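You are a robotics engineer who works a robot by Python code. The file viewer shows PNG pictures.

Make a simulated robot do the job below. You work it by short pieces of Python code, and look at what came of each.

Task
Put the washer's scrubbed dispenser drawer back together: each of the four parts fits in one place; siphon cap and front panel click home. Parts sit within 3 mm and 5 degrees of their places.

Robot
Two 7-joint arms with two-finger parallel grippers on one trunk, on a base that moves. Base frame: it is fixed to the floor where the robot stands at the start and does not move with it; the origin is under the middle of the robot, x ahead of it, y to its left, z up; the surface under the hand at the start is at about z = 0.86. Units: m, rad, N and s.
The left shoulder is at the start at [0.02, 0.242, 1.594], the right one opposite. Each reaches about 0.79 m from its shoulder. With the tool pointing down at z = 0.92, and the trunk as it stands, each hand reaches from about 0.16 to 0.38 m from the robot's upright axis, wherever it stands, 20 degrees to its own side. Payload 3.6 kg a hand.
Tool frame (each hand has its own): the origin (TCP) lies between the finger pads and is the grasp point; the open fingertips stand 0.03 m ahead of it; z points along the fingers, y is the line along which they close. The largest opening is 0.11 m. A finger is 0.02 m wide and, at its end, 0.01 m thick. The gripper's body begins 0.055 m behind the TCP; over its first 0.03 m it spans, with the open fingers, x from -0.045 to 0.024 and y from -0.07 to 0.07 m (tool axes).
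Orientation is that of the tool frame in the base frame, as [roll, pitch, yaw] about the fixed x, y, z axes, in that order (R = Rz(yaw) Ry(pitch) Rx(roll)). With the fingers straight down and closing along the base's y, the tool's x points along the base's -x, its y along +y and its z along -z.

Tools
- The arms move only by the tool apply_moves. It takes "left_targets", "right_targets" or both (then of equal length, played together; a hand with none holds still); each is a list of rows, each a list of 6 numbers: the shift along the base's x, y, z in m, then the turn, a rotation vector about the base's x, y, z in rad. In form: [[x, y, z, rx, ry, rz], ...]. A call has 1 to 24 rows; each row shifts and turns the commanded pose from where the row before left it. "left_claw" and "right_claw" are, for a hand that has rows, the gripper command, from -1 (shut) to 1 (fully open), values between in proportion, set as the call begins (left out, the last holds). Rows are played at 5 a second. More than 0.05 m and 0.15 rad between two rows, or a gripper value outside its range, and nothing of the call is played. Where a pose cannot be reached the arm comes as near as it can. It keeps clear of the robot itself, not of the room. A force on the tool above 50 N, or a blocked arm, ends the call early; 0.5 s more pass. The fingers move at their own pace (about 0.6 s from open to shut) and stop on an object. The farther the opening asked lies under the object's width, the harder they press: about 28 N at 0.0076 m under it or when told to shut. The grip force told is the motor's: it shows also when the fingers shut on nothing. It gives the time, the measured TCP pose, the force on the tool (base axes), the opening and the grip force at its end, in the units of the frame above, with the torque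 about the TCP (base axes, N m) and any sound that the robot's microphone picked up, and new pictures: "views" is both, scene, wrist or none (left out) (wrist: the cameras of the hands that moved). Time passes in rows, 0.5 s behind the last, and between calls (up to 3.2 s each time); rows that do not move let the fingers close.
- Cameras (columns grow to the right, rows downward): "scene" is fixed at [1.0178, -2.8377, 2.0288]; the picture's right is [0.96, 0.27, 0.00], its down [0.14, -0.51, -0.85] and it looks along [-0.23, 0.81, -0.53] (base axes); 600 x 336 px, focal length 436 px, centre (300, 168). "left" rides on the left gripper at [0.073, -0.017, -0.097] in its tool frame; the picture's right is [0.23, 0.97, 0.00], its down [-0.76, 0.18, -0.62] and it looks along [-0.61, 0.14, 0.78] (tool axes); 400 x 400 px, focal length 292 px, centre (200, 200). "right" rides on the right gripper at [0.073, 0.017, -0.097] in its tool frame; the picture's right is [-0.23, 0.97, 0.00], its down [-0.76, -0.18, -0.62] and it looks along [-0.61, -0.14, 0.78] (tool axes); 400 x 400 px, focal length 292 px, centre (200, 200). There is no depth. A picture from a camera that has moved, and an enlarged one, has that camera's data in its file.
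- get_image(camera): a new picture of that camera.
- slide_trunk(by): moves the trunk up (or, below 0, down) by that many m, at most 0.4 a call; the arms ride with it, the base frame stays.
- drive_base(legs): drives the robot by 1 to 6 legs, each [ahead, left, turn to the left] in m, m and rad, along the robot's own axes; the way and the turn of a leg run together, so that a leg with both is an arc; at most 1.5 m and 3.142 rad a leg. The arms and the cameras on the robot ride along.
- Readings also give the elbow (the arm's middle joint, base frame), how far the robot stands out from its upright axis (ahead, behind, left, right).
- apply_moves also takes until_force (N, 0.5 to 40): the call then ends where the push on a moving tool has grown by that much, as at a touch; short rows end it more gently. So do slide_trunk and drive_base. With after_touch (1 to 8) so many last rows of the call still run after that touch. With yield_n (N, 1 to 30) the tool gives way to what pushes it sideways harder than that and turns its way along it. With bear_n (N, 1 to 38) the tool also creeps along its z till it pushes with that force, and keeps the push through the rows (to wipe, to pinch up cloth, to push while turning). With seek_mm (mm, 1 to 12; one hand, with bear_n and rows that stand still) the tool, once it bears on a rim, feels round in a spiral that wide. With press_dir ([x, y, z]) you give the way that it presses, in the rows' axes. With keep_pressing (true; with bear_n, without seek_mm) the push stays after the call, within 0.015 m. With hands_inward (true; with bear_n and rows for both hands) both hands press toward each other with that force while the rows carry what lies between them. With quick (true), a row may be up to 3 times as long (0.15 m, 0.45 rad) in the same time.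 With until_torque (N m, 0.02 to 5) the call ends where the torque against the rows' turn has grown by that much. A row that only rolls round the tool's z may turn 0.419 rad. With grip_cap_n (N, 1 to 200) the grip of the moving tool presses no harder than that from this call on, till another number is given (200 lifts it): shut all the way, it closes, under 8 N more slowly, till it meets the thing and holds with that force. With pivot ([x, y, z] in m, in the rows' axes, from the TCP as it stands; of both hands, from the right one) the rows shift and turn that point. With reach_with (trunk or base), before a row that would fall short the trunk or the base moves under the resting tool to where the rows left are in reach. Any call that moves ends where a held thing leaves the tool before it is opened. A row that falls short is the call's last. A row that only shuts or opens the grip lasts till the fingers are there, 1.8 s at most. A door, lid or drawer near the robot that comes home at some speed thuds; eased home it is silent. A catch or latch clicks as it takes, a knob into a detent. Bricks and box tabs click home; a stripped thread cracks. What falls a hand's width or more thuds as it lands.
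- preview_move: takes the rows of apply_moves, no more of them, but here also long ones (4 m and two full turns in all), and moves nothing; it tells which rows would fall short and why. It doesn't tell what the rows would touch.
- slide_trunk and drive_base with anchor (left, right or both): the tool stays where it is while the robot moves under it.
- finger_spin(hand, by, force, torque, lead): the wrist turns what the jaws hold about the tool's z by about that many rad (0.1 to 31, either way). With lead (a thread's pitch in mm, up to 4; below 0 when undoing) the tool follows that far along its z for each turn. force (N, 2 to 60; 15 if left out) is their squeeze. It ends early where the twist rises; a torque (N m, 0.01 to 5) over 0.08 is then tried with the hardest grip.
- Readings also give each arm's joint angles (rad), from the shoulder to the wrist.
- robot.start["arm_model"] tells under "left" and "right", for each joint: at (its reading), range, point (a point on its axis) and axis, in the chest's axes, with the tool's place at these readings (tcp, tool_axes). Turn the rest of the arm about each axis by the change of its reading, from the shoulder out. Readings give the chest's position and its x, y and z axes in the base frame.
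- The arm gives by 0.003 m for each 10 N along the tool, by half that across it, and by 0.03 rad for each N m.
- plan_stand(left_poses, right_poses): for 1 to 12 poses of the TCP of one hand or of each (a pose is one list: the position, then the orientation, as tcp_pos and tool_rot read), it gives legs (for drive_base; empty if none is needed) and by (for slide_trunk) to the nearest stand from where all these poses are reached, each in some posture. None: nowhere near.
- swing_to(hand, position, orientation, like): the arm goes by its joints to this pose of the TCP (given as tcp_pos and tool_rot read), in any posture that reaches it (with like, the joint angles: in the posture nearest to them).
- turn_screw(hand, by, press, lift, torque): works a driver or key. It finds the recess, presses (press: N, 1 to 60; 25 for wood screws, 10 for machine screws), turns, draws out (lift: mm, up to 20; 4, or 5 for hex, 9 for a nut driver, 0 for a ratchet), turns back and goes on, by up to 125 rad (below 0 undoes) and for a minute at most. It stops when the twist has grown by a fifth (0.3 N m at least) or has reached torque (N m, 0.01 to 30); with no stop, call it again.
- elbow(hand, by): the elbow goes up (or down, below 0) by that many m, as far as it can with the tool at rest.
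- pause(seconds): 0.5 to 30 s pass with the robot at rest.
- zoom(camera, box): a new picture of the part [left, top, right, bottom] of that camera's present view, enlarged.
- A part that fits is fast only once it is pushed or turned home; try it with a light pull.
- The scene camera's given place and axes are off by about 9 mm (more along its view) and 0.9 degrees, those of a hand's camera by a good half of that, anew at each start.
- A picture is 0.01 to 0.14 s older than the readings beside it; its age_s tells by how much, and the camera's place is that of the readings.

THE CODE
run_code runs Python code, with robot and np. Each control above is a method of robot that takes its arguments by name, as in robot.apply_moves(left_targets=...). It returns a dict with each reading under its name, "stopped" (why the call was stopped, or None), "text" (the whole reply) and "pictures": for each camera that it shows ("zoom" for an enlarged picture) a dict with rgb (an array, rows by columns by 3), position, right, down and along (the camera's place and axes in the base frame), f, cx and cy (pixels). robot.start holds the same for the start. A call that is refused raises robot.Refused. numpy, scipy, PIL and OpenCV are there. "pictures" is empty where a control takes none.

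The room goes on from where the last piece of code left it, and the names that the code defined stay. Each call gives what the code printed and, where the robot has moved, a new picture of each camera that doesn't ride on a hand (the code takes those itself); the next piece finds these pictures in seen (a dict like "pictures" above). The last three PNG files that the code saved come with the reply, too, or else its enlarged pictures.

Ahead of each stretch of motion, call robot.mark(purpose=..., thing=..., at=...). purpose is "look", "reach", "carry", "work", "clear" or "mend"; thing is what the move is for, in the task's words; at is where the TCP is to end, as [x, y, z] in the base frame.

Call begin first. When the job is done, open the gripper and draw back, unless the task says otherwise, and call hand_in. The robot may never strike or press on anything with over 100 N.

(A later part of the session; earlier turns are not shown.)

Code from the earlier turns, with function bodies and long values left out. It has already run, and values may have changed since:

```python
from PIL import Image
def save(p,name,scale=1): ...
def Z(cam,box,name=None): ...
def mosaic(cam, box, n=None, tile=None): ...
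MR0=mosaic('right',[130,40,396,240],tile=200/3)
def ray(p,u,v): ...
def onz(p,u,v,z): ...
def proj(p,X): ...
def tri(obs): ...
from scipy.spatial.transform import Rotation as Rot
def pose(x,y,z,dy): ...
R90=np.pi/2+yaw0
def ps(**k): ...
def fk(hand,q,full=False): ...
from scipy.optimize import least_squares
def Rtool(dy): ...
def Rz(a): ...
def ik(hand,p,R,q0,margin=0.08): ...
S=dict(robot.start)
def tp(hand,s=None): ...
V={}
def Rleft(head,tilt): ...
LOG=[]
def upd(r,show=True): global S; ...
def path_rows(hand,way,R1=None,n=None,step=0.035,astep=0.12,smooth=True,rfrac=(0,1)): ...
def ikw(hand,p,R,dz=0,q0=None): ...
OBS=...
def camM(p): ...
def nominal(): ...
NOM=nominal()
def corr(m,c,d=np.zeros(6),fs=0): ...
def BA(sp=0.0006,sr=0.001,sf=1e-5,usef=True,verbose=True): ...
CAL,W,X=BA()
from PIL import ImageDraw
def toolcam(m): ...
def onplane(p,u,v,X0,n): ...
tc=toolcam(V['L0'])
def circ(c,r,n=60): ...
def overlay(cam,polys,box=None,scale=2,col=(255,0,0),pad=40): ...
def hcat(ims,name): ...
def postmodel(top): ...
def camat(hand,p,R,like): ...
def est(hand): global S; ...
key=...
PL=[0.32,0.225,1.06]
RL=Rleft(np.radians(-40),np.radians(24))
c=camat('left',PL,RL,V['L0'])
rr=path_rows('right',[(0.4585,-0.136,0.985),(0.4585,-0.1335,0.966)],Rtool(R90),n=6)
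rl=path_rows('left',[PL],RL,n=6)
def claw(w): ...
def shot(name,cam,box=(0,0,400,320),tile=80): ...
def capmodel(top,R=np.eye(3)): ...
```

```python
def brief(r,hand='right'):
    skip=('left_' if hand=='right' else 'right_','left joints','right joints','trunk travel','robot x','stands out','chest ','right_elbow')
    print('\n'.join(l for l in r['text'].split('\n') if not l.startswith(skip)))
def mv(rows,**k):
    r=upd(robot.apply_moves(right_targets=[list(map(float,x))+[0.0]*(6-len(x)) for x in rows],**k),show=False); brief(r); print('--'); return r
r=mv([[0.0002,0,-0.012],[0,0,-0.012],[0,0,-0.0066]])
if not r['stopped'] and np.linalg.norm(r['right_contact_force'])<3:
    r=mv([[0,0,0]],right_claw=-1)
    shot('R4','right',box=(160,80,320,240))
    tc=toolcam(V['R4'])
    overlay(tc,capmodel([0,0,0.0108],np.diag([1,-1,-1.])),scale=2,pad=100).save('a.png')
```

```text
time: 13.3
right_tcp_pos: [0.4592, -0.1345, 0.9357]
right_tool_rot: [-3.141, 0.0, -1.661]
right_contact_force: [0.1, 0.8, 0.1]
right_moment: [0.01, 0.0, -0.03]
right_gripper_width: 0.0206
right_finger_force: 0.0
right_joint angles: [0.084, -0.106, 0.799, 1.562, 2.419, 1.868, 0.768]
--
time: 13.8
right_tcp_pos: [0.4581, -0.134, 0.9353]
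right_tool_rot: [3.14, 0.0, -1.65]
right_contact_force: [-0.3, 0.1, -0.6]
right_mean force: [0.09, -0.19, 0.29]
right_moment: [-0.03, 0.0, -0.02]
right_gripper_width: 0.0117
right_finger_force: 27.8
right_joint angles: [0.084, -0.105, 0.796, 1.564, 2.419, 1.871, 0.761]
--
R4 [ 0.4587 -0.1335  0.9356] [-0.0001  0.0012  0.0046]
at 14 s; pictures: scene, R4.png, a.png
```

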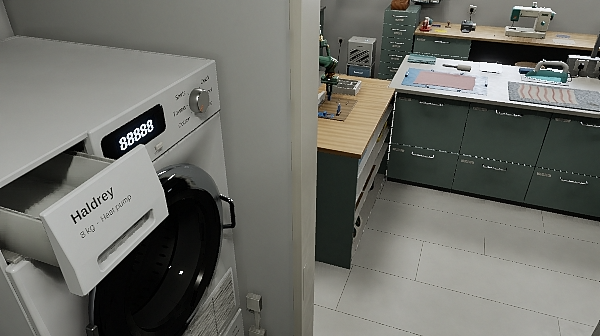

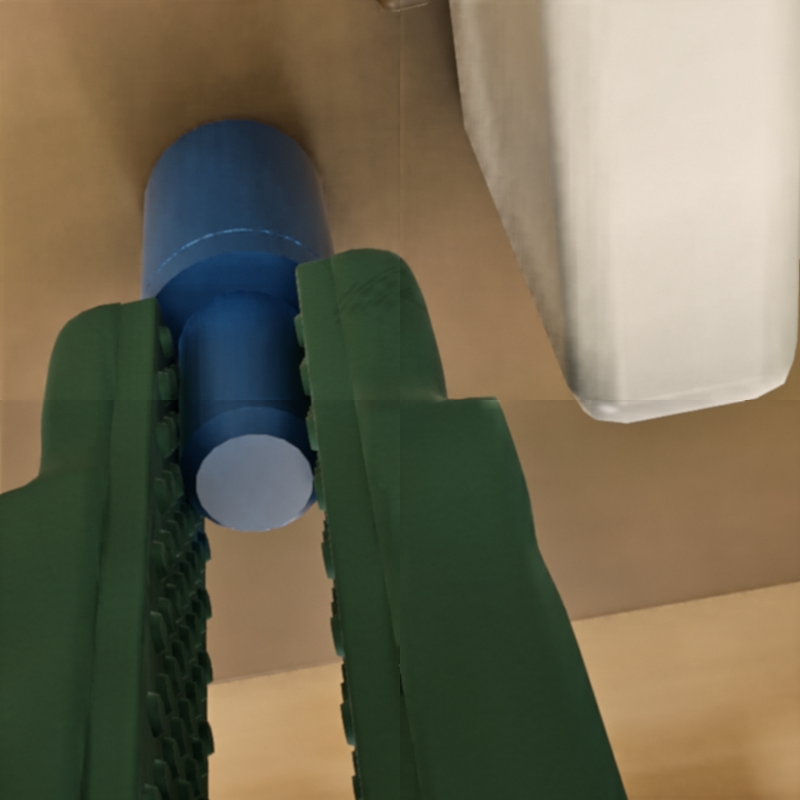

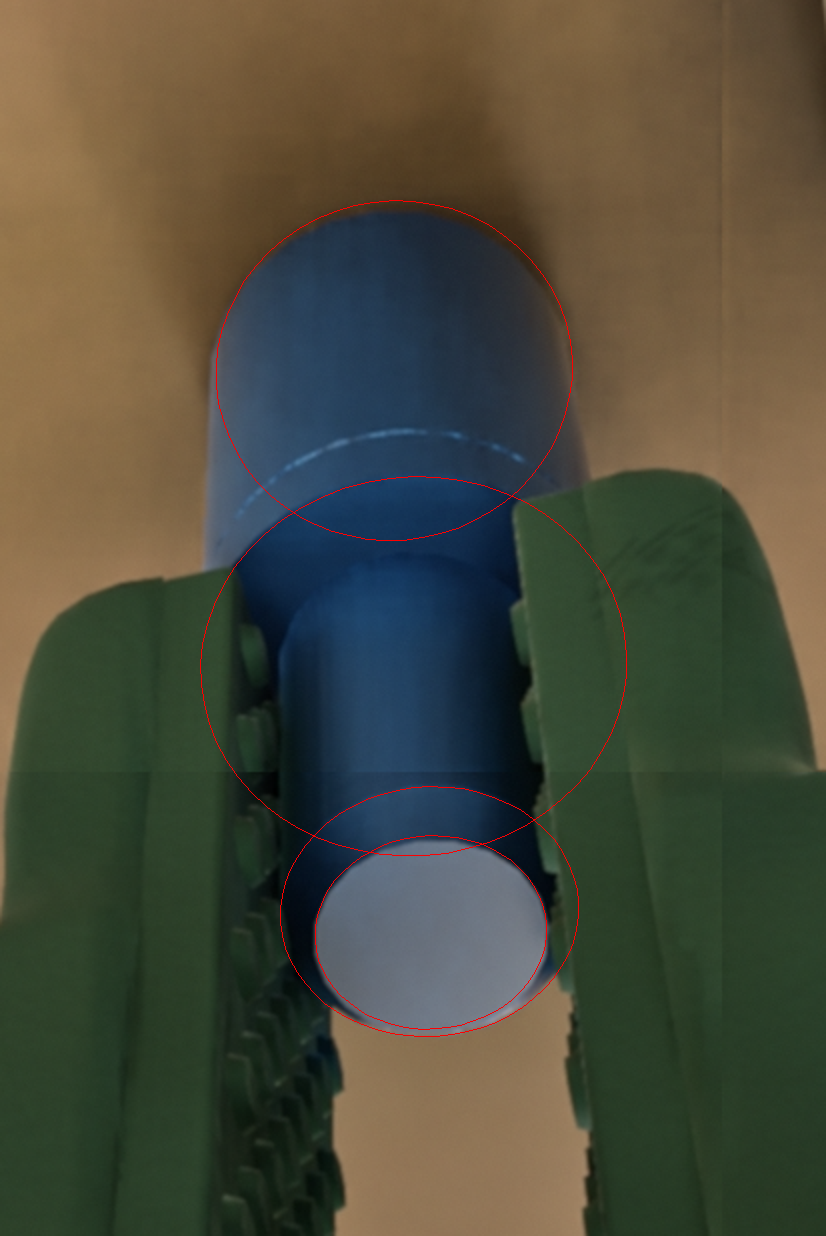

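```python
def smoothway(p0,way,it=3):
    Q=np.array([p0]+list(way),float)
    # round the corners (Chaikin with limited cut)
    out=[Q[0]]
    for i in range(1,len(Q)-1):
        a=Q[i]-Q[i-1]; b=Q[i+1]-Q[i]; la=np.linalg.norm(a); lb=np.linalg.norm(b)
        ca=min(0.03,la*0.35); cb=min(0.03,lb*0.35)
        A=Q[i]-a/la*ca; B=Q[i]+b/lb*cb
        for t in np.linspace(0,1,7): out.append((1-t)**2*A+2*t*(1-t)*Q[i]+t*t*B)
    out.append(Q[-1]); return out[1:]
def go(way,R1=None,step=0.033,n=None,dry=False,**k):
    rows=path_rows('right',smoothway(tp('right')[0],way),R1,step=step,n=n)
    t=robot.preview_move(right_targets=rows)['text']; print(len(rows),'rows;',t)
    if dry or 'every row' not in t: return None
    return mv(rows,**k)
robot.mark(purpose='carry',thing='siphon cap',at=[0.4791,0.119,0.934])
r=go([(0.4605,-0.1325,1.002),(0.4791,0.119,1.002),(0.4791,0.119,0.973)])
shot('R5','right',box=(0,0,400,240)); shot('L5','left',box=(120,80,280,240))
```

```text
12 rows; every row is in reach
time: 16.6
right_tcp_pos: [0.478, 0.1199, 0.9714]
right_tool_rot: [3.14, 0.0, -1.65]
right_contact_force: [0.4, -0.2, -0.4]
right_moment: [-0.01, -0.03, -0.02]
right_gripper_width: 0.0114
right_finger_force: 27.5
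right_joint angles: [0.23, -0.129, 0.084, 1.407, 2.347, 1.981, 1.433]
--
R5 [0.4776 0.1197 0.9714] [0.0004 0.0011 0.0043]
L5 [0.3192 0.2244 1.0605] [ 0.2034 -0.4764 -2.1454]
at 17 s; pictures: scene, R5.png, L5.png
```

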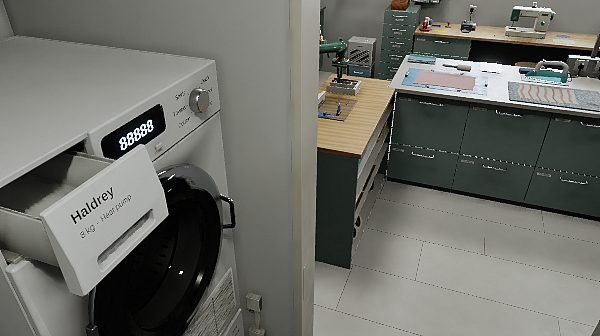

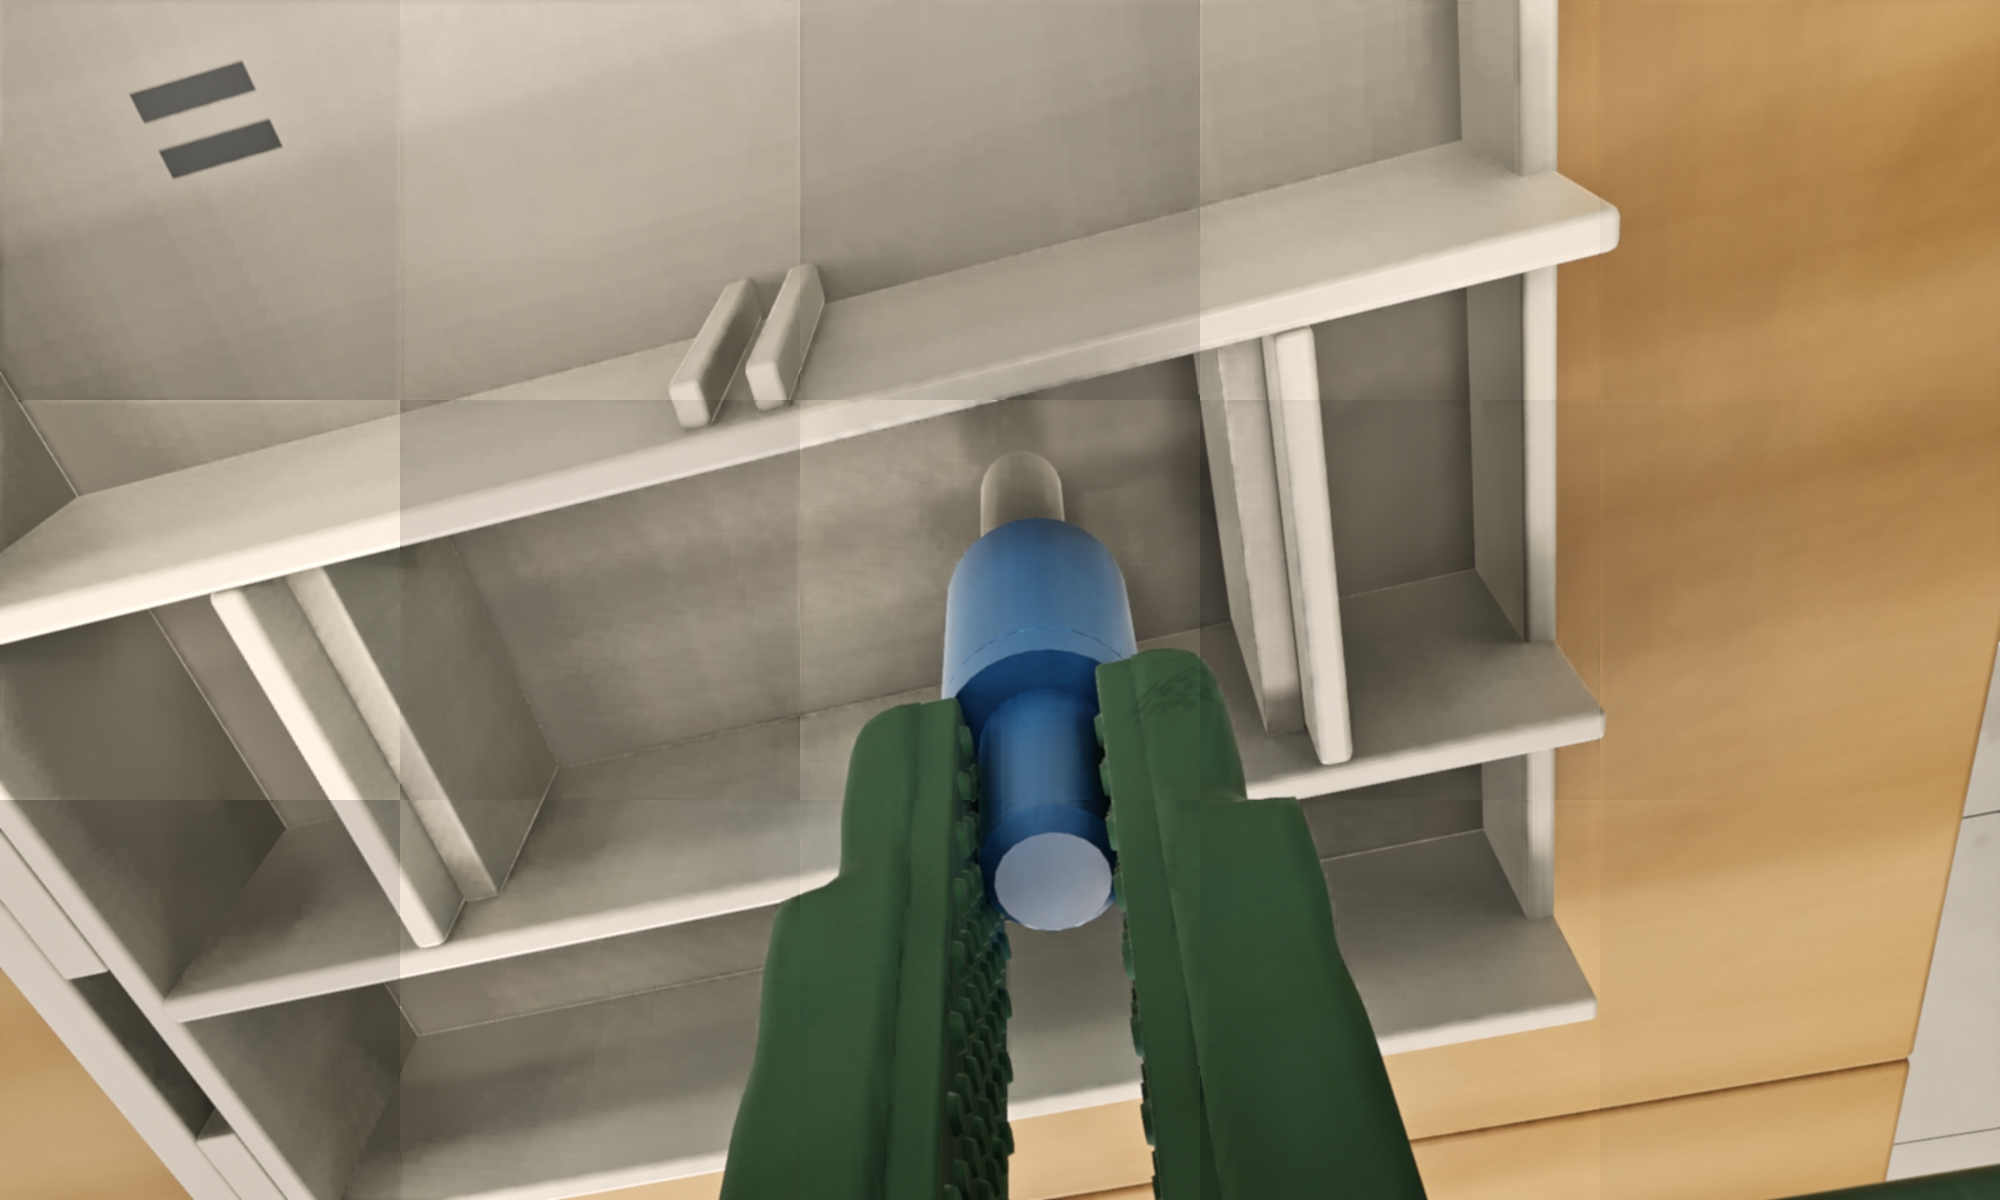

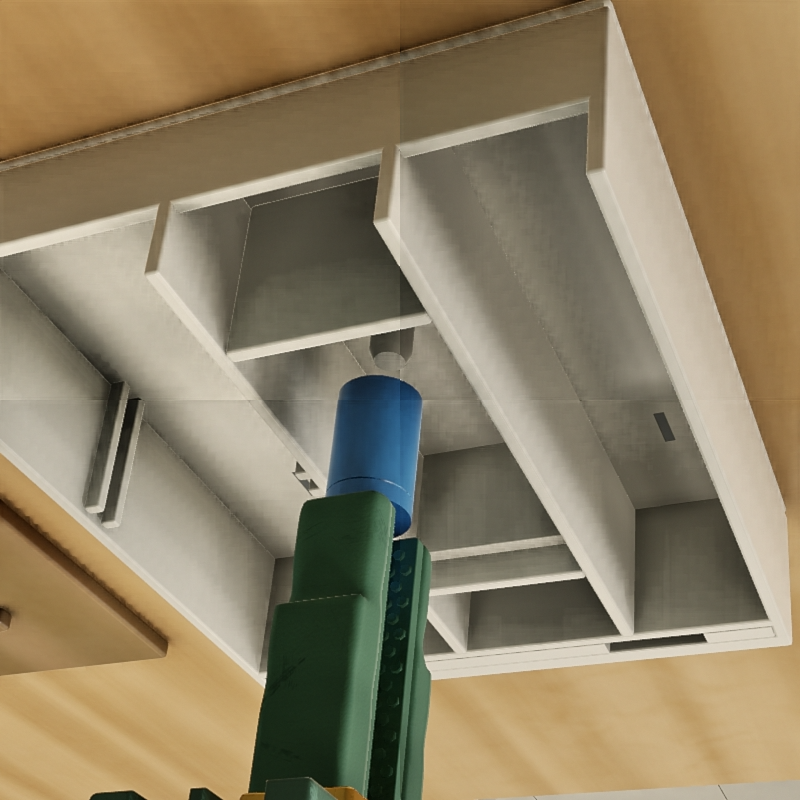

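```python
def postmodel(top): 
    top=np.array(top); return [circ(top,0.004),circ(top-[0,0,0.0015],0.0055),circ(top-[0,0,0.027],0.0055)]
p,R=tp('right'); ct=p+R@np.array([-0.0002,0,0.0108])
Rc=R@np.diag([1,-1,-1.])
hcat([overlay(W['R5'],capmodel(ct,Rc)+postmodel(X['post']),box=[920,430,1160,720],scale=4),overlay(W['L5'],capmodel(ct,Rc)+postmodel(X['post']),box=[310,310,450,510],scale=6)],'a.png')
print(ct,ct+Rc@[0,0,-0.059],X['post'])
```

```text
[0.4776 0.1199 0.9606] [0.4776 0.1199 0.9016] [0.4791 0.119  0.8908]
at 17 s; pictures: a.png
```

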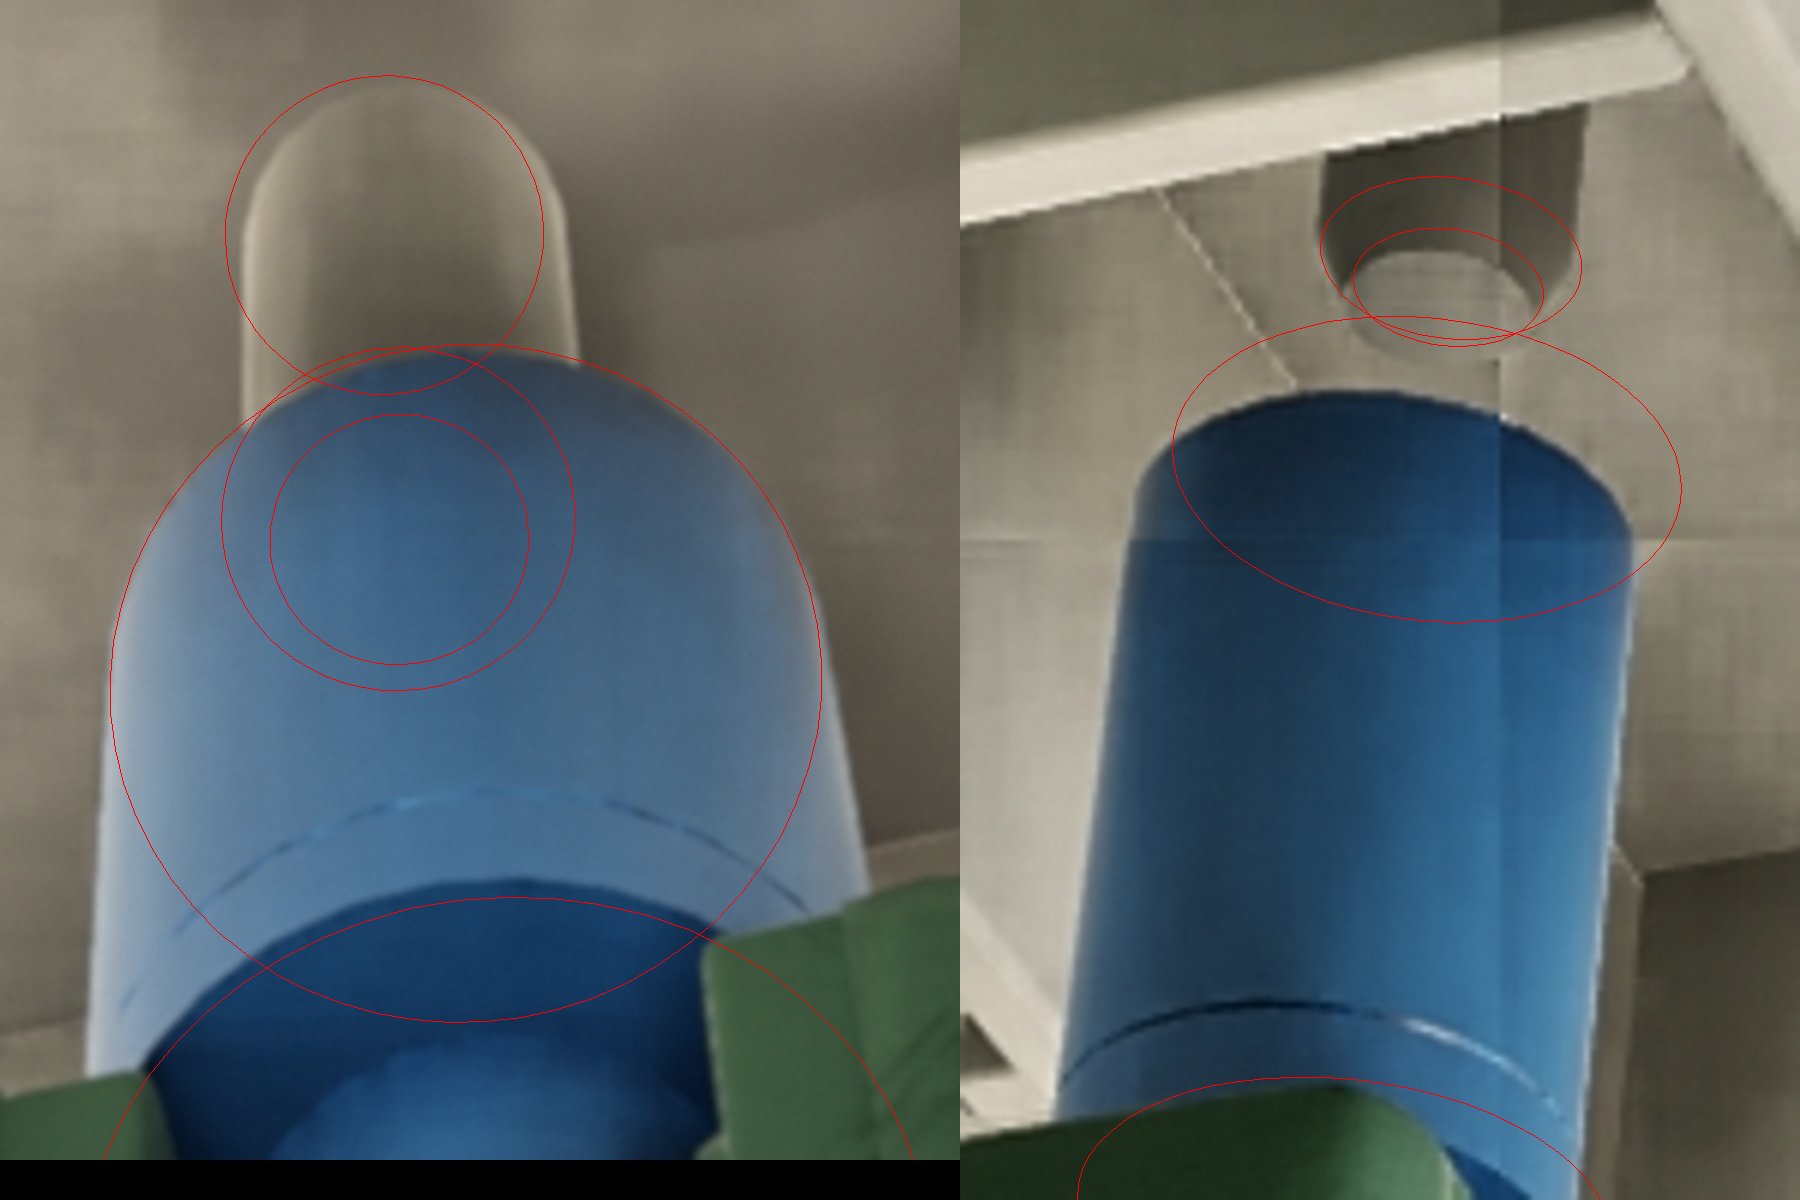

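View /workdir/runs/start0/a.png

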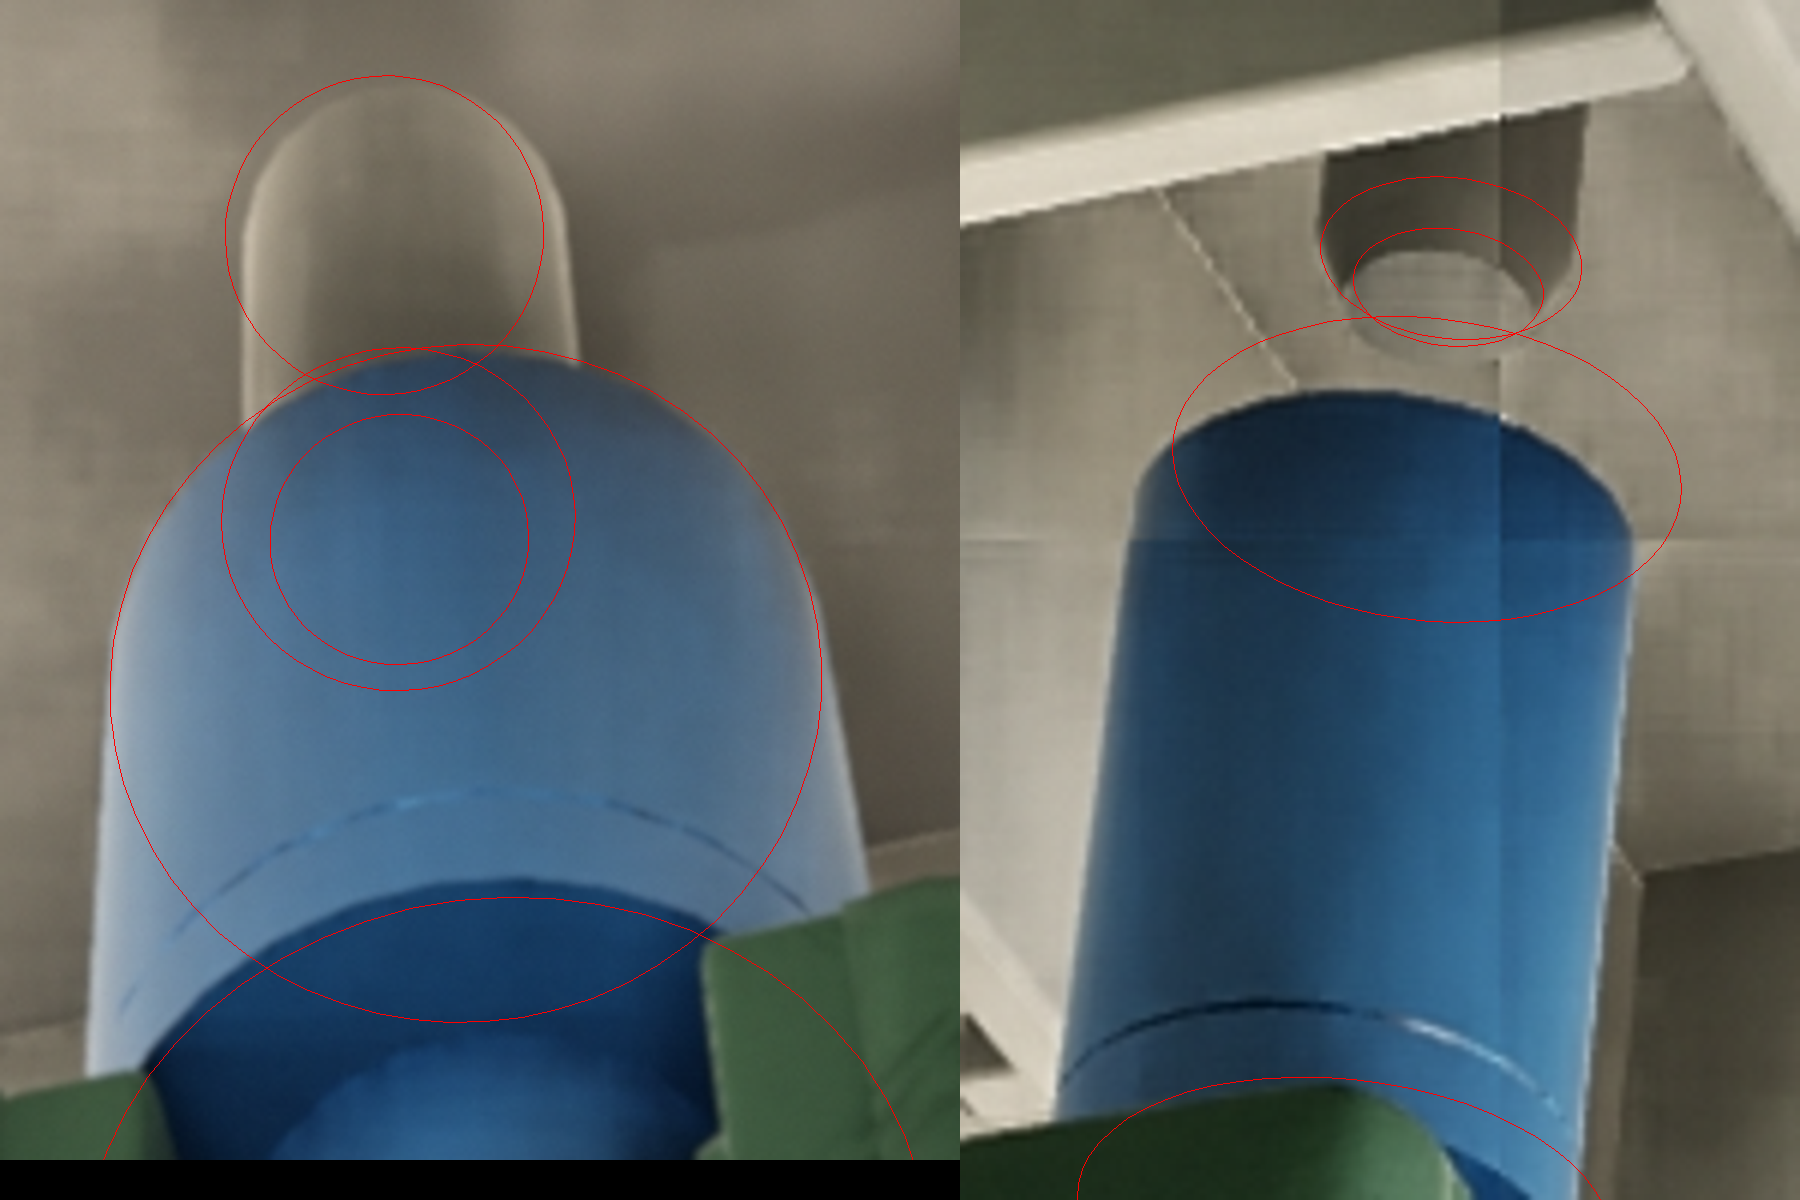

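```python
def add(n,**k): OBS.setdefault(n,{}).update(k)
OBS.pop('II')
add('IIa',R5=(193,92.3),L0=(959.5,1022.8),L2=(407,799)); add('IIb',R5=(221.3,148.8),L0=(978,1027),L2=(425,798),R1=(912,1043))
add('f2',R5=(557,768)); add('f3',L2=(528,783),L3=(627,461),L5=(424,455))
add('f4',R5=(78,496),L0=(1035,1144),L1=(1727,925),R1=(820,1138)); add('f5',L2=(355,885),L3=(478,564),L5=(275,559))
add('f6',R5=(418,1035),L0=(1309,1208)); add('f7',L2=(715,868),L3=(838,516),L5=(636,510))
add('I',L3=(867,433.5),L5=(665,427)); add('post',L3=(592,366),L5=(390.5,361.5)); add('f8',L2=(423,505),L3=(455,212),L5=(252,208))
add('s2a',R5=(110,970),L0=(1178,1287),L3=(808,651),L5=(607,645)); add('s2b',R5=(70,980),L0=(1172,1299),L3=(811,657),L5=(610,651))
add('s2c',R5=(197,1141),L0=(1261,1318),L3=(909,648),L5=(707,641)); add('s2d',R5=(235,1132),L0=(1268,1306),L3=(905,640),L5=(704,633))
add('s1a',L3=(521,678)); add('s1b',L3=(527,685)); add('s1c',L3=(610,677)); add('s1d',L3=(604,670))
add('captop',R3=(643,717)); add('br1',R3=(1236,231)); add('br2',R3=(1078,271)); add('bd1',R3=(1461,797)); add('bd2',L3=(368,661)); add('dr1',L3=(475,699))
for v in ('R1','R2','R3'): OBS['br2'].pop(v)
CAL,W2,X=BA(sp=0.0007); W.update(W2)
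```

```text
cost 26.38047407633671 rms 0.6449801567782205
L [-0.0022 -0.0026  0.0029  0.0019  0.0054  0.001  -0.    ] [0.0004 0.0007 0.0012 0.0021 0.002  0.0016 0.    ]
R [-0.0058  0.0017  0.004   0.0002  0.0029  0.008  -0.    ] [0.0005 0.0007 0.0012 0.0026 0.0026 0.0018 0.    ]
g [-0.0004  0.0009 -0.0003]
L0 [ 0.001   0.0005  0.0007  0.     -0.0004  0.0002]
L1 [-0.0005  0.0002 -0.0003  0.0003 -0.0001  0.0001]
L2 [ 0.     -0.0001  0.0001 -0.0002 -0.     -0.0001]
L3 [-0.0003 -0.0003 -0.0003 -0.      0.0004 -0.0004]
L5 [-0.0001  0.0002  0.0001  0.0002 -0.0002  0.0002]
R0 [ 0.0006 -0.0002  0.     -0.0001 -0.0002  0.0001]
R1 [-0.0004 -0.0004 -0.0001 -0.0002  0.0003  0.0001]
R2 [-0.001  -0.0001  0.0002 -0.      0.0003  0.0001]
R3 [ 0.0004  0.0004 -0.0003  0.0001 -0.0001 -0.0001]
R5 [ 0.0003 -0.0002  0.0001 -0.     -0.     -0.0002]
captop [ 0.4583 -0.1335  0.925 ] [(0, 1), (0, 0), (0, -1), (0, 0), (0, 0)]
post [0.4787 0.1193 0.8918] [(0, 0), (0, 1), (0, 1), (0, 0), (0, 0), (-1, -1)]
br1 [ 0.3961 -0.1591  0.92  ] [(-1, -1), (0, 0), (1, 1), (0, 1), (0, 0), (0, 0)]
br2 [ 0.4111 -0.1607  0.9217] [(0, -1), (-2, 1), (1, -2)]
br3 [ 0.3841 -0.2986  0.9202] [(0, 2), (-2, -2)]
br4 [ 0.399  -0.2995  0.921 ] [(0, 0), (0, -1)]
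bd1 [ 0.3509 -0.0505  0.8665] [(0, 2), (-1, -1), (0, 0), (0, 0)]
bd2 [ 0.6483 -0.0771  0.8661] [(-2, -1), (1, 0), (0, 1), (0, -1)]
dr1 [0.6138 0.0028 0.9092] [(0, -1), (0, 1), (0, 0), (0, 0)]
dr2 [0.4055 0.0203 0.9101] [(1, -1), (1, 2), (0, -1)]
s1a [0.6032 0.0278 0.9091] [(0, 1), (0, -1), (0, 0)]
s1b [0.6087 0.0272 0.9093] [(0, 0), (0, 0), (0, 0)]
s1c [0.611  0.058  0.9096] [(0, -1), (0, 0), (0, 1)]
s1d [0.6053 0.0585 0.9094] [(1, 0), (-1, 0), (-1, 0)]
hole [ 0.4586 -0.3782  0.8701] [(0, -1), (1, 1)]
I [0.5668 0.1615 0.8646] [(0, 0), (-1, -1), (0, 0), (0, 0)]
w3 [0.417  0.1523 0.9093] [(0, 1), (0, 0), (0, 0)]
w4 [0.4207 0.197  0.9092] [(0, 0), (0, 0)]
w2 [0.4125 0.0975 0.9091] [(0, 0), (-1, 0), (0, 0)]
f1 [0.4462 0.1475 0.8647] [(0, 0), (0, 0)]
f2 [0.5614 0.1383 0.8634] [(0, 1), (0, -1), (0, 0)]
tong [ 0.3964 -0.1641  0.8918] [(0, 0), (1, 0), (-1, 1)]
IIa [0.5576 0.0438 0.8641] [(0, 0), (0, 0), (0, 0)]
IIb [0.5582 0.0498 0.8639] [(0, 0), (0, 0), (0, 0), (0, 0)]
f3 [0.5572 0.0868 0.8633] [(0, 0), (-1, 0), (0, 0)]
f4 [0.6025 0.0791 0.8646] [(0, 0), (0, 0), (1, 0), (0, 0)]
f5 [0.5961 0.008  0.8647] [(0, 0), (0, 0), (1, 0)]
f6 [0.6116 0.1792 0.8636] [(0, 0), (0, 0)]
f7 [0.6077 0.1381 0.8644] [(0, 0), (0, 0), (0, 0)]
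f8 [0.4412 0.0978 0.8657] [(0, 0), (0, 0), (0, 0)]
s2a [0.6113 0.1274 0.9091] [(-1, 1), (1, 0), (-1, -2), (-1, -2)]
s2b [0.617  0.1268 0.9093] [(0, -1), (0, -1), (1, 1), (0, 1)]
s2c [0.6197 0.1575 0.9093] [(0, -1), (0, 0), (0, 1), (1, 1)]
s2d [0.6137 0.1581 0.9091] [(0, 0), (0, 0), (0, -1), (0, 0)]
[array([ 2., -0.]), array([-1.,  0.]), array([-1., -1.]), array([ 1., -0.]), array([-0.,  1.]), array([-1.,  0.]), array([-0., -1.]), array([-0., -0.])]
at 17 s; pictures: none, as the robot has not moved
```

```python
def dist_poly(uv,Q):
    A=Q[:-1];B=Q[1:];d=B-A;t=np.clip(((uv-A)*d).sum(1)/(d*d).sum(1),0,1); return np.linalg.norm(A+d*t[:,None]-uv,axis=1).min()
Lr=[np.array([310+(u-960)/6,310+v/6]) for u,v in [(1300,392),(1360,390),(1500,412),(1600,470),(1175,445),(1145,478)]]
Ls=[np.array([310+(u-960)/6,310+v/6]) for u,v in [(1135,500),(1060,1080),(1632,545),(1582,1140)]]
Rr=[np.array([920+u/4,430+v/4]) for u,v in [(450,350),(300,392),(580,367),(700,425)]]
Rs=[np.array([920+u/4,430+v/4]) for u,v in [(108,660),(88,1060),(822,640),(868,880)]]
def f(x):
    b=x[:3]; Rm=Rot.from_rotvec([x[3],x[4],0]).as_matrix(); ax=Rm[:,2]; res=[]
    for cam,rim,side in ((W['L5'],Lr,Ls),(W['R5'],Rr,Rs)):
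        for uv in rim: res.append(np.linalg.norm(onplane(cam,*uv,b,ax)-b)-0.0105)
        for uv in side:
            o,d=ray(cam,*uv); n=np.cross(d,ax); n/=np.linalg.norm(n); res.append(abs((b-o)@n)-0.0105)
    res+=list((proj(W['R5'],b+ax*x[5])-[1054,881])*0.00009)
    return np.array(res)*1000
s=least_squares(f,[0.4776,0.119,0.902,0,0,0.059],x_scale=1e-3); print(s.x,s.fun.round(2)); print('post-cap',X['post']-s.x[:3])
capb=s.x[:3]
```

```text
[0.4776 0.1187 0.9046 0.0004 0.0021 0.0574] [ 0.01 -0.09  0.13  0.16 -0.16 -0.05 -0.01  0.   -0.45 -0.16 -0.05 -0.06
 -0.11 -0.    0.01 -0.02 -0.07 -0.01  0.02 -0.  ]
post-cap [ 0.0011  0.0006 -0.0128]
at 17 s; pictures: none, as the robot has not moved
```

```python
rows=[[0.001,0.0006,-0.004],[0,0,-0.004]]+[[0,0,-0.0025]]*3+[[0,0,-0.004]]*4+[[0,0,-0.002]]*6
r=mv(rows,until_force=4)
print(est('right')[0])
shot('L6','left',box=(120,80,280,240)); shot('R6','right',box=(160,80,320,240))
```

```text
time: 20.1
right_tcp_pos: [0.4804, 0.1203, 0.9326]
right_tool_rot: [3.138, 0.0, -1.65]
right_contact_force: [-0.6, 0.6, 0.9]
right_moment: [-0.01, 0.05, 0.0]
right_gripper_width: 0.0114
right_finger_force: 28.0
right_joint angles: [0.257, -0.134, 0.12, 1.236, 2.431, 1.773, 1.525]
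stopped in row 15 (right hand): the force on the tool changed by as much as was asked; the commanded pose now lies on the row's line, as far along as the tool got
--
[0.4803 0.1199 0.9329]
L6 [0.3191 0.2245 1.0605] [ 0.2034 -0.4764 -2.1454]
R6 [0.4803 0.1199 0.9329] [0.0003 0.0025 0.0041]
at 20 s; pictures: scene, L6.png, R6.png
```

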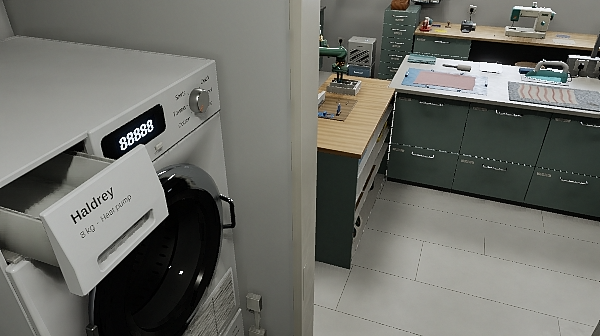

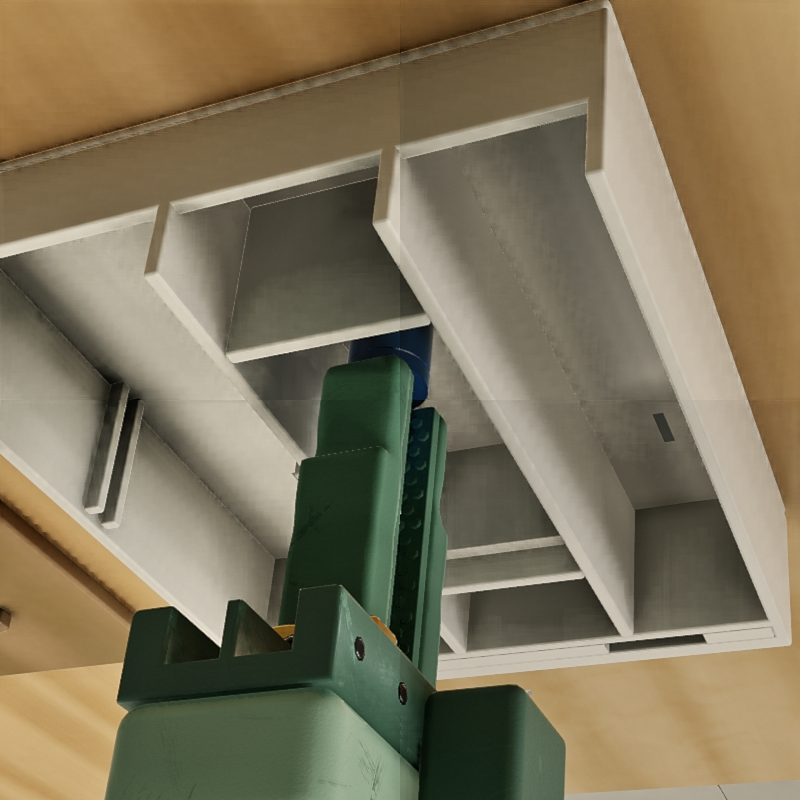

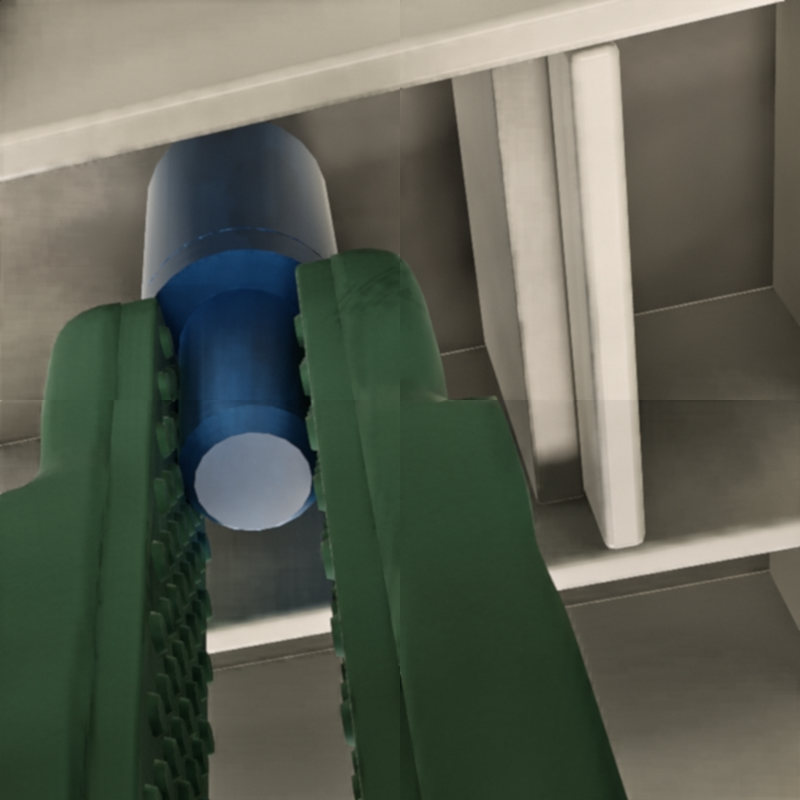

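```python
robot.mark(purpose='work',thing='siphon cap',at=[0.479,0.1195,0.931])
r=mv([[0,0,-0.0012]]*7,until_force=20)
print(est('right')[0]); print([k for k in r if k not in robot.start])
shot('R7','right',box=(160,80,320,240))
```

```text
time: 21.9
right_tcp_pos: [0.4795, 0.1188, 0.9316]
right_tool_rot: [-3.141, -0.003, -1.65]
right_contact_force: [-3.6, -3.2, 18.7]
right_moment: [-0.17, 0.19, 0.01]
right_gripper_width: 0.0114
right_finger_force: 27.8
right_joint angles: [0.265, -0.136, 0.126, 1.218, 2.429, 1.761, 1.532]
heard: snap
--
[0.4799 0.1198 0.9314]
["right joints allow a turn about the tool's z of", 'heard']
R7 [0.4799 0.1198 0.9314] [-0.0028 -0.0008  0.004 ]
at 22 s; pictures: scene, R7.png
```

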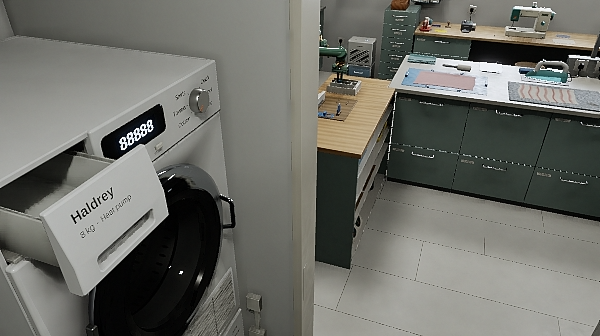

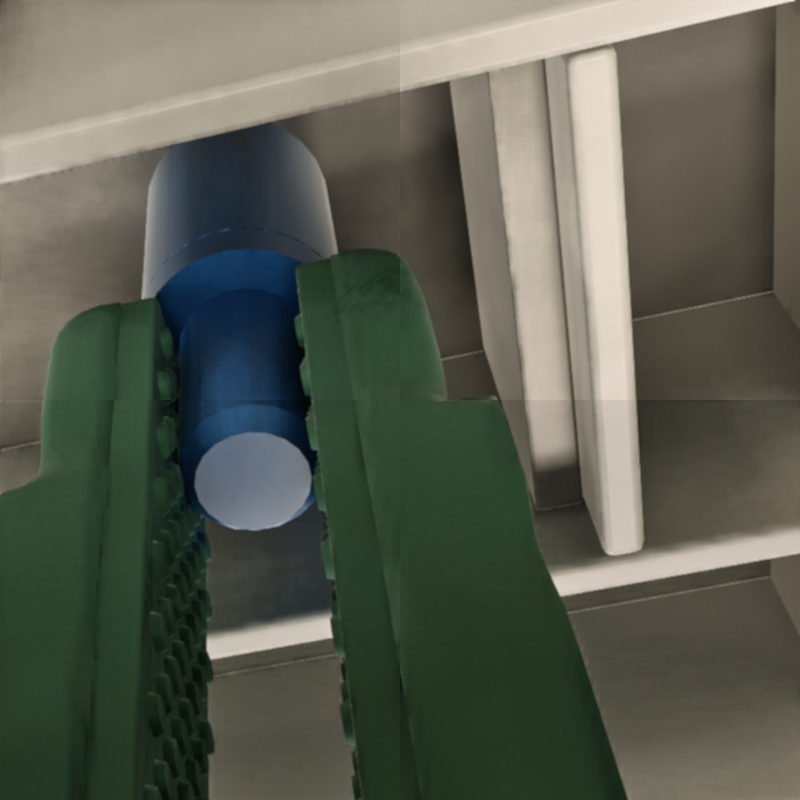

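```python
robot.mark(purpose='work',thing='siphon cap',at=[0.4795,0.1195,0.932])
r=mv([[0,0,0.004],[0,0,0.003],[0,0,0.0014],[0,0,0],[0,0,0],[0,0,0]])
print(est('right')[0])
shot('L7','left',box=(120,80,280,240))
```

```text
time: 23.1
right_tcp_pos: [0.4797, 0.1185, 0.9317]
right_tool_rot: [-3.141, -0.002, -1.65]
right_contact_force: [-0.9, -1.1, -2.1]
right_mean force: [-0.33, -0.06, -1.62]
right_moment: [-0.01, -0.05, 0.02]
right_gripper_width: 0.0114
right_finger_force: 28.0
right_joint angles: [0.257, -0.138, 0.126, 1.232, 2.428, 1.766, 1.525]
--
[0.4802 0.1195 0.9315]
L7 [0.3198 0.2243 1.0607] [ 0.2033 -0.4763 -2.1454]
at 23 s; pictures: scene, L7.png
```

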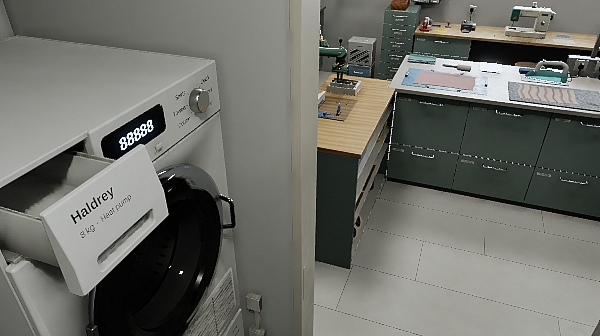

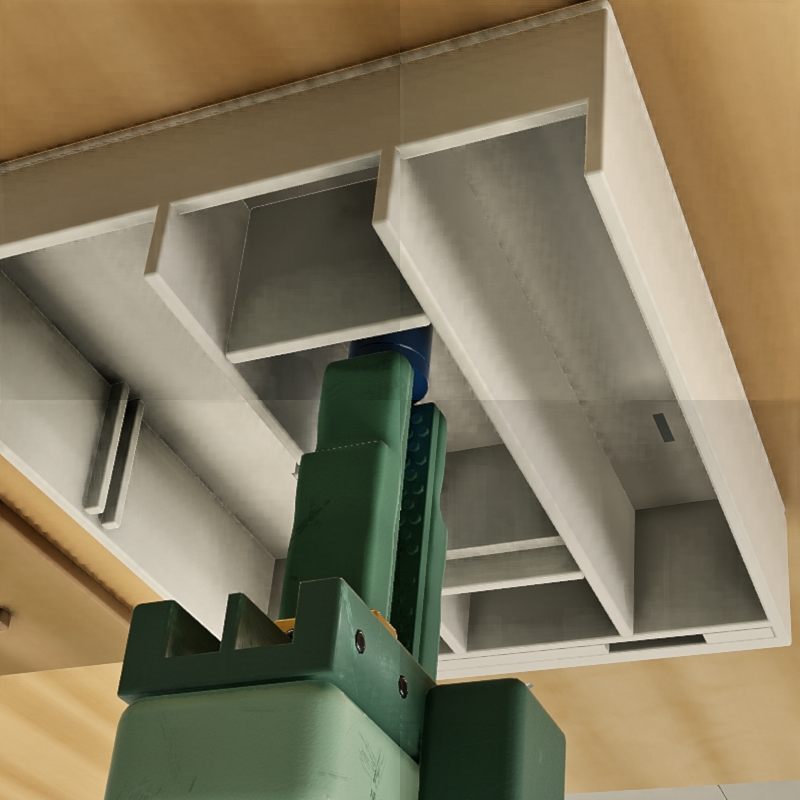

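```python
YD=np.radians(-4.9); RD=Rz(YD); OD=np.array([*X['post'][:2],0])
def toD(p): return RD.T@(np.array(p)-OD)
def frD(p): return OD+RD@np.array(p)
WM={**W['R0'],'rgb':MR0['rgb'],'f':MR0['f'],'cx':MR0['cx']+0.2,'cy':MR0['cy']+0.5}
ic=[onz(WM,*uv,0.869) for uv in [(94,495),(323,467),(396,898),(202,919),(234,609)]]
print(ic); print([toD(p)-toD(ic[4]) for p in ic])
for z in (0.886,0.889,0.892): print('fin top',z,[toD(onz(WM,*uv,z))-toD(ic[4]) for uv in [(176,753),(322,736),(329,775),(184,791)]])
print('fin base',[toD(onz(WM,*uv,0.869))-toD(ic[4]) for uv in [(181,705),(326,688)]])
print('seat R5')
for nm,uv,z in [('front wall top inner',(240,590),0.909),('',(444,938),0.909),('rear wall top inner',(1275,340),0.909),('',(1318,762),0.909),('w2 inner top',(0,643),0.909),('',(1612,250),0.909),('w3 inner top',(170,1000),0.909),('',(1598,711),0.909),('w2 outer top',(0,603),0.909),('',(1612,207),0.909)]:
    print(nm,toD(onz(W['R5'],*uv,z)))
yw=toD(X['f2'])[1]; print(toD(X['f2']),toD(X['f3']))
for uv in [(497,895),(465,901),(1268,735),(1303,729),(444,940),(1318,762)]: print('on w3',toD(onplane(W['R5'],*uv,X['f2'],RD[:,1])))
print('ribs',[toD(onz(W['R5'],*uv,0.864)) for uv in [(728,284),(753,278),(790,268),(815,262),(826,302),(762,318)]])
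for z in (0.9,0.903,0.906): print(z,[toD(onz(W['R5'],*uv,z)) for uv in [(668,384),(697,377),(745,366),(775,358),(712,423),(756,410)]])
```

```text
[array([ 0.4264, -0.3997,  0.869 ]), array([ 0.4318, -0.3501,  0.869 ]), array([ 0.5465, -0.3622,  0.869 ]), array([ 0.5413, -0.4121,  0.869 ]), array([ 0.4593, -0.3784,  0.869 ])]
[array([-0.031, -0.024,  0.   ]), array([-0.0299,  0.0258,  0.    ]), array([0.0854, 0.0235, 0.    ]), array([ 0.0845, -0.0266,  0.    ]), array([0., 0., 0.])]
fin top 0.886 [array([ 0.025 , -0.0175,  0.017 ]), array([0.0256, 0.016 , 0.017 ]), array([0.036 , 0.0158, 0.017 ]), array([ 0.0352, -0.0181,  0.017 ])]
fin top 0.889 [array([ 0.0232, -0.0168,  0.02  ]), array([0.0238, 0.0165, 0.02  ]), array([0.0341, 0.0162, 0.02  ]), array([ 0.0334, -0.0173,  0.02  ])]
fin top 0.892 [array([ 0.0214, -0.0161,  0.023 ]), array([0.022 , 0.0169, 0.023 ]), array([0.0323, 0.0166, 0.023 ]), array([ 0.0315, -0.0166,  0.023 ])]
fin base [array([ 0.0224, -0.0175,  0.    ]), array([0.023 , 0.0168, 0.    ])]
seat R5
front wall top inner [ 0.0854 -0.0249  0.909 ]
 [0.0852 0.0248 0.909 ]
rear wall top inner [-0.0309 -0.0248  0.909 ]
 [-0.0306  0.025   0.909 ]
w2 inner top [ 0.1155 -0.0255  0.909 ]
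 [-0.0641 -0.0256  0.909 ]
w3 inner top [0.1264 0.0257 0.909 ]
 [-0.0639  0.0258  0.909 ]
w2 outer top [ 0.1124 -0.0297  0.909 ]
 [-0.064  -0.0295  0.909 ]
[0.0808 0.026  0.8634] [ 0.081  -0.0257  0.8633]
on w3 [0.0811 0.026  0.8986]
on w3 [0.0859 0.026  0.8984]
on w3 [-0.0259  0.026   0.8984]
on w3 [-0.0304  0.026   0.8987]
on w3 [0.0863 0.026  0.9075]
on w3 [-0.0308  0.026   0.9074]
ribs [array([ 0.0308, -0.0344,  0.864 ]), array([ 0.0274, -0.0344,  0.864 ]), array([ 0.0225, -0.0344,  0.864 ]), array([ 0.0192, -0.0343,  0.864 ]), array([ 0.0193, -0.0295,  0.864 ]), array([ 0.0279, -0.0296,  0.864 ])]
0.9 [array([ 0.033 , -0.0328,  0.9   ]), array([ 0.0297, -0.0328,  0.9   ]), array([ 0.0243, -0.0327,  0.9   ]), array([ 0.0208, -0.0327,  0.9   ]), array([ 0.0298, -0.0278,  0.9   ]), array([ 0.0246, -0.028 ,  0.9   ])]
0.903 [array([ 0.0322, -0.0335,  0.903 ]), array([ 0.029 , -0.0334,  0.903 ]), array([ 0.0236, -0.0333,  0.903 ]), array([ 0.0203, -0.0334,  0.903 ]), array([ 0.0291, -0.0286,  0.903 ]), array([ 0.024 , -0.0288,  0.903 ])]
0.906 [array([ 0.0314, -0.0342,  0.906 ]), array([ 0.0282, -0.0341,  0.906 ]), array([ 0.023, -0.034,  0.906]), array([ 0.0197, -0.0341,  0.906 ]), array([ 0.0283, -0.0293,  0.906 ]), array([ 0.0233, -0.0295,  0.906 ])]
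at 23 s; pictures: none, as the robot has not moved
```

```python
robot.mark(purpose='clear',thing='siphon cap',at=[0.48,0.1195,0.932])
r=mv([[0,0,0]],right_claw=claw(0.026))
est('right')
if r['right_gripper_width']>0.022:
    robot.mark(purpose='reach',thing='MAX insert (drawer part)',at=[0.4866,-0.3813,0.904])
    RI=Rtool(np.pi/2+np.radians(-6.1))
    r=go([(0.4802,0.1195,0.99),(0.4866,-0.3813,1.012)],RI,step=0.042)
    shot('R8','right',box=(0,0,400,320))
```

```text
time: 23.7
right_tcp_pos: [0.48, 0.1198, 0.932]
right_tool_rot: [-3.141, -0.002, -1.65]
right_contact_force: [-0.6, -0.1, 0.4]
right_mean force: [0.05, -0.16, -0.95]
right_moment: [0.03, -0.01, 0.0]
right_gripper_width: 0.0257
right_finger_force: 0.1
right_joint angles: [0.258, -0.138, 0.126, 1.232, 2.426, 1.77, 1.525]
--
15 rows; every row is in reach
time: 27.2
right_tcp_pos: [0.4868, -0.382, 1.0119]
right_tool_rot: [-3.14, 0.002, -1.678]
right_contact_force: [-0.8, -0.1, -0.5]
right_moment: [-0.02, -0.01, -0.01]
right_gripper_width: 0.0257
right_finger_force: 0.1
right_joint angles: [0.168, 0.41, 1.187, 1.229, 2.457, 2.051, 0.264]
--
R8 [ 0.4867 -0.3821  1.0117] [ 0.0016 -0.0022 -0.0235]
at 27 s; pictures: scene, R8.png
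```

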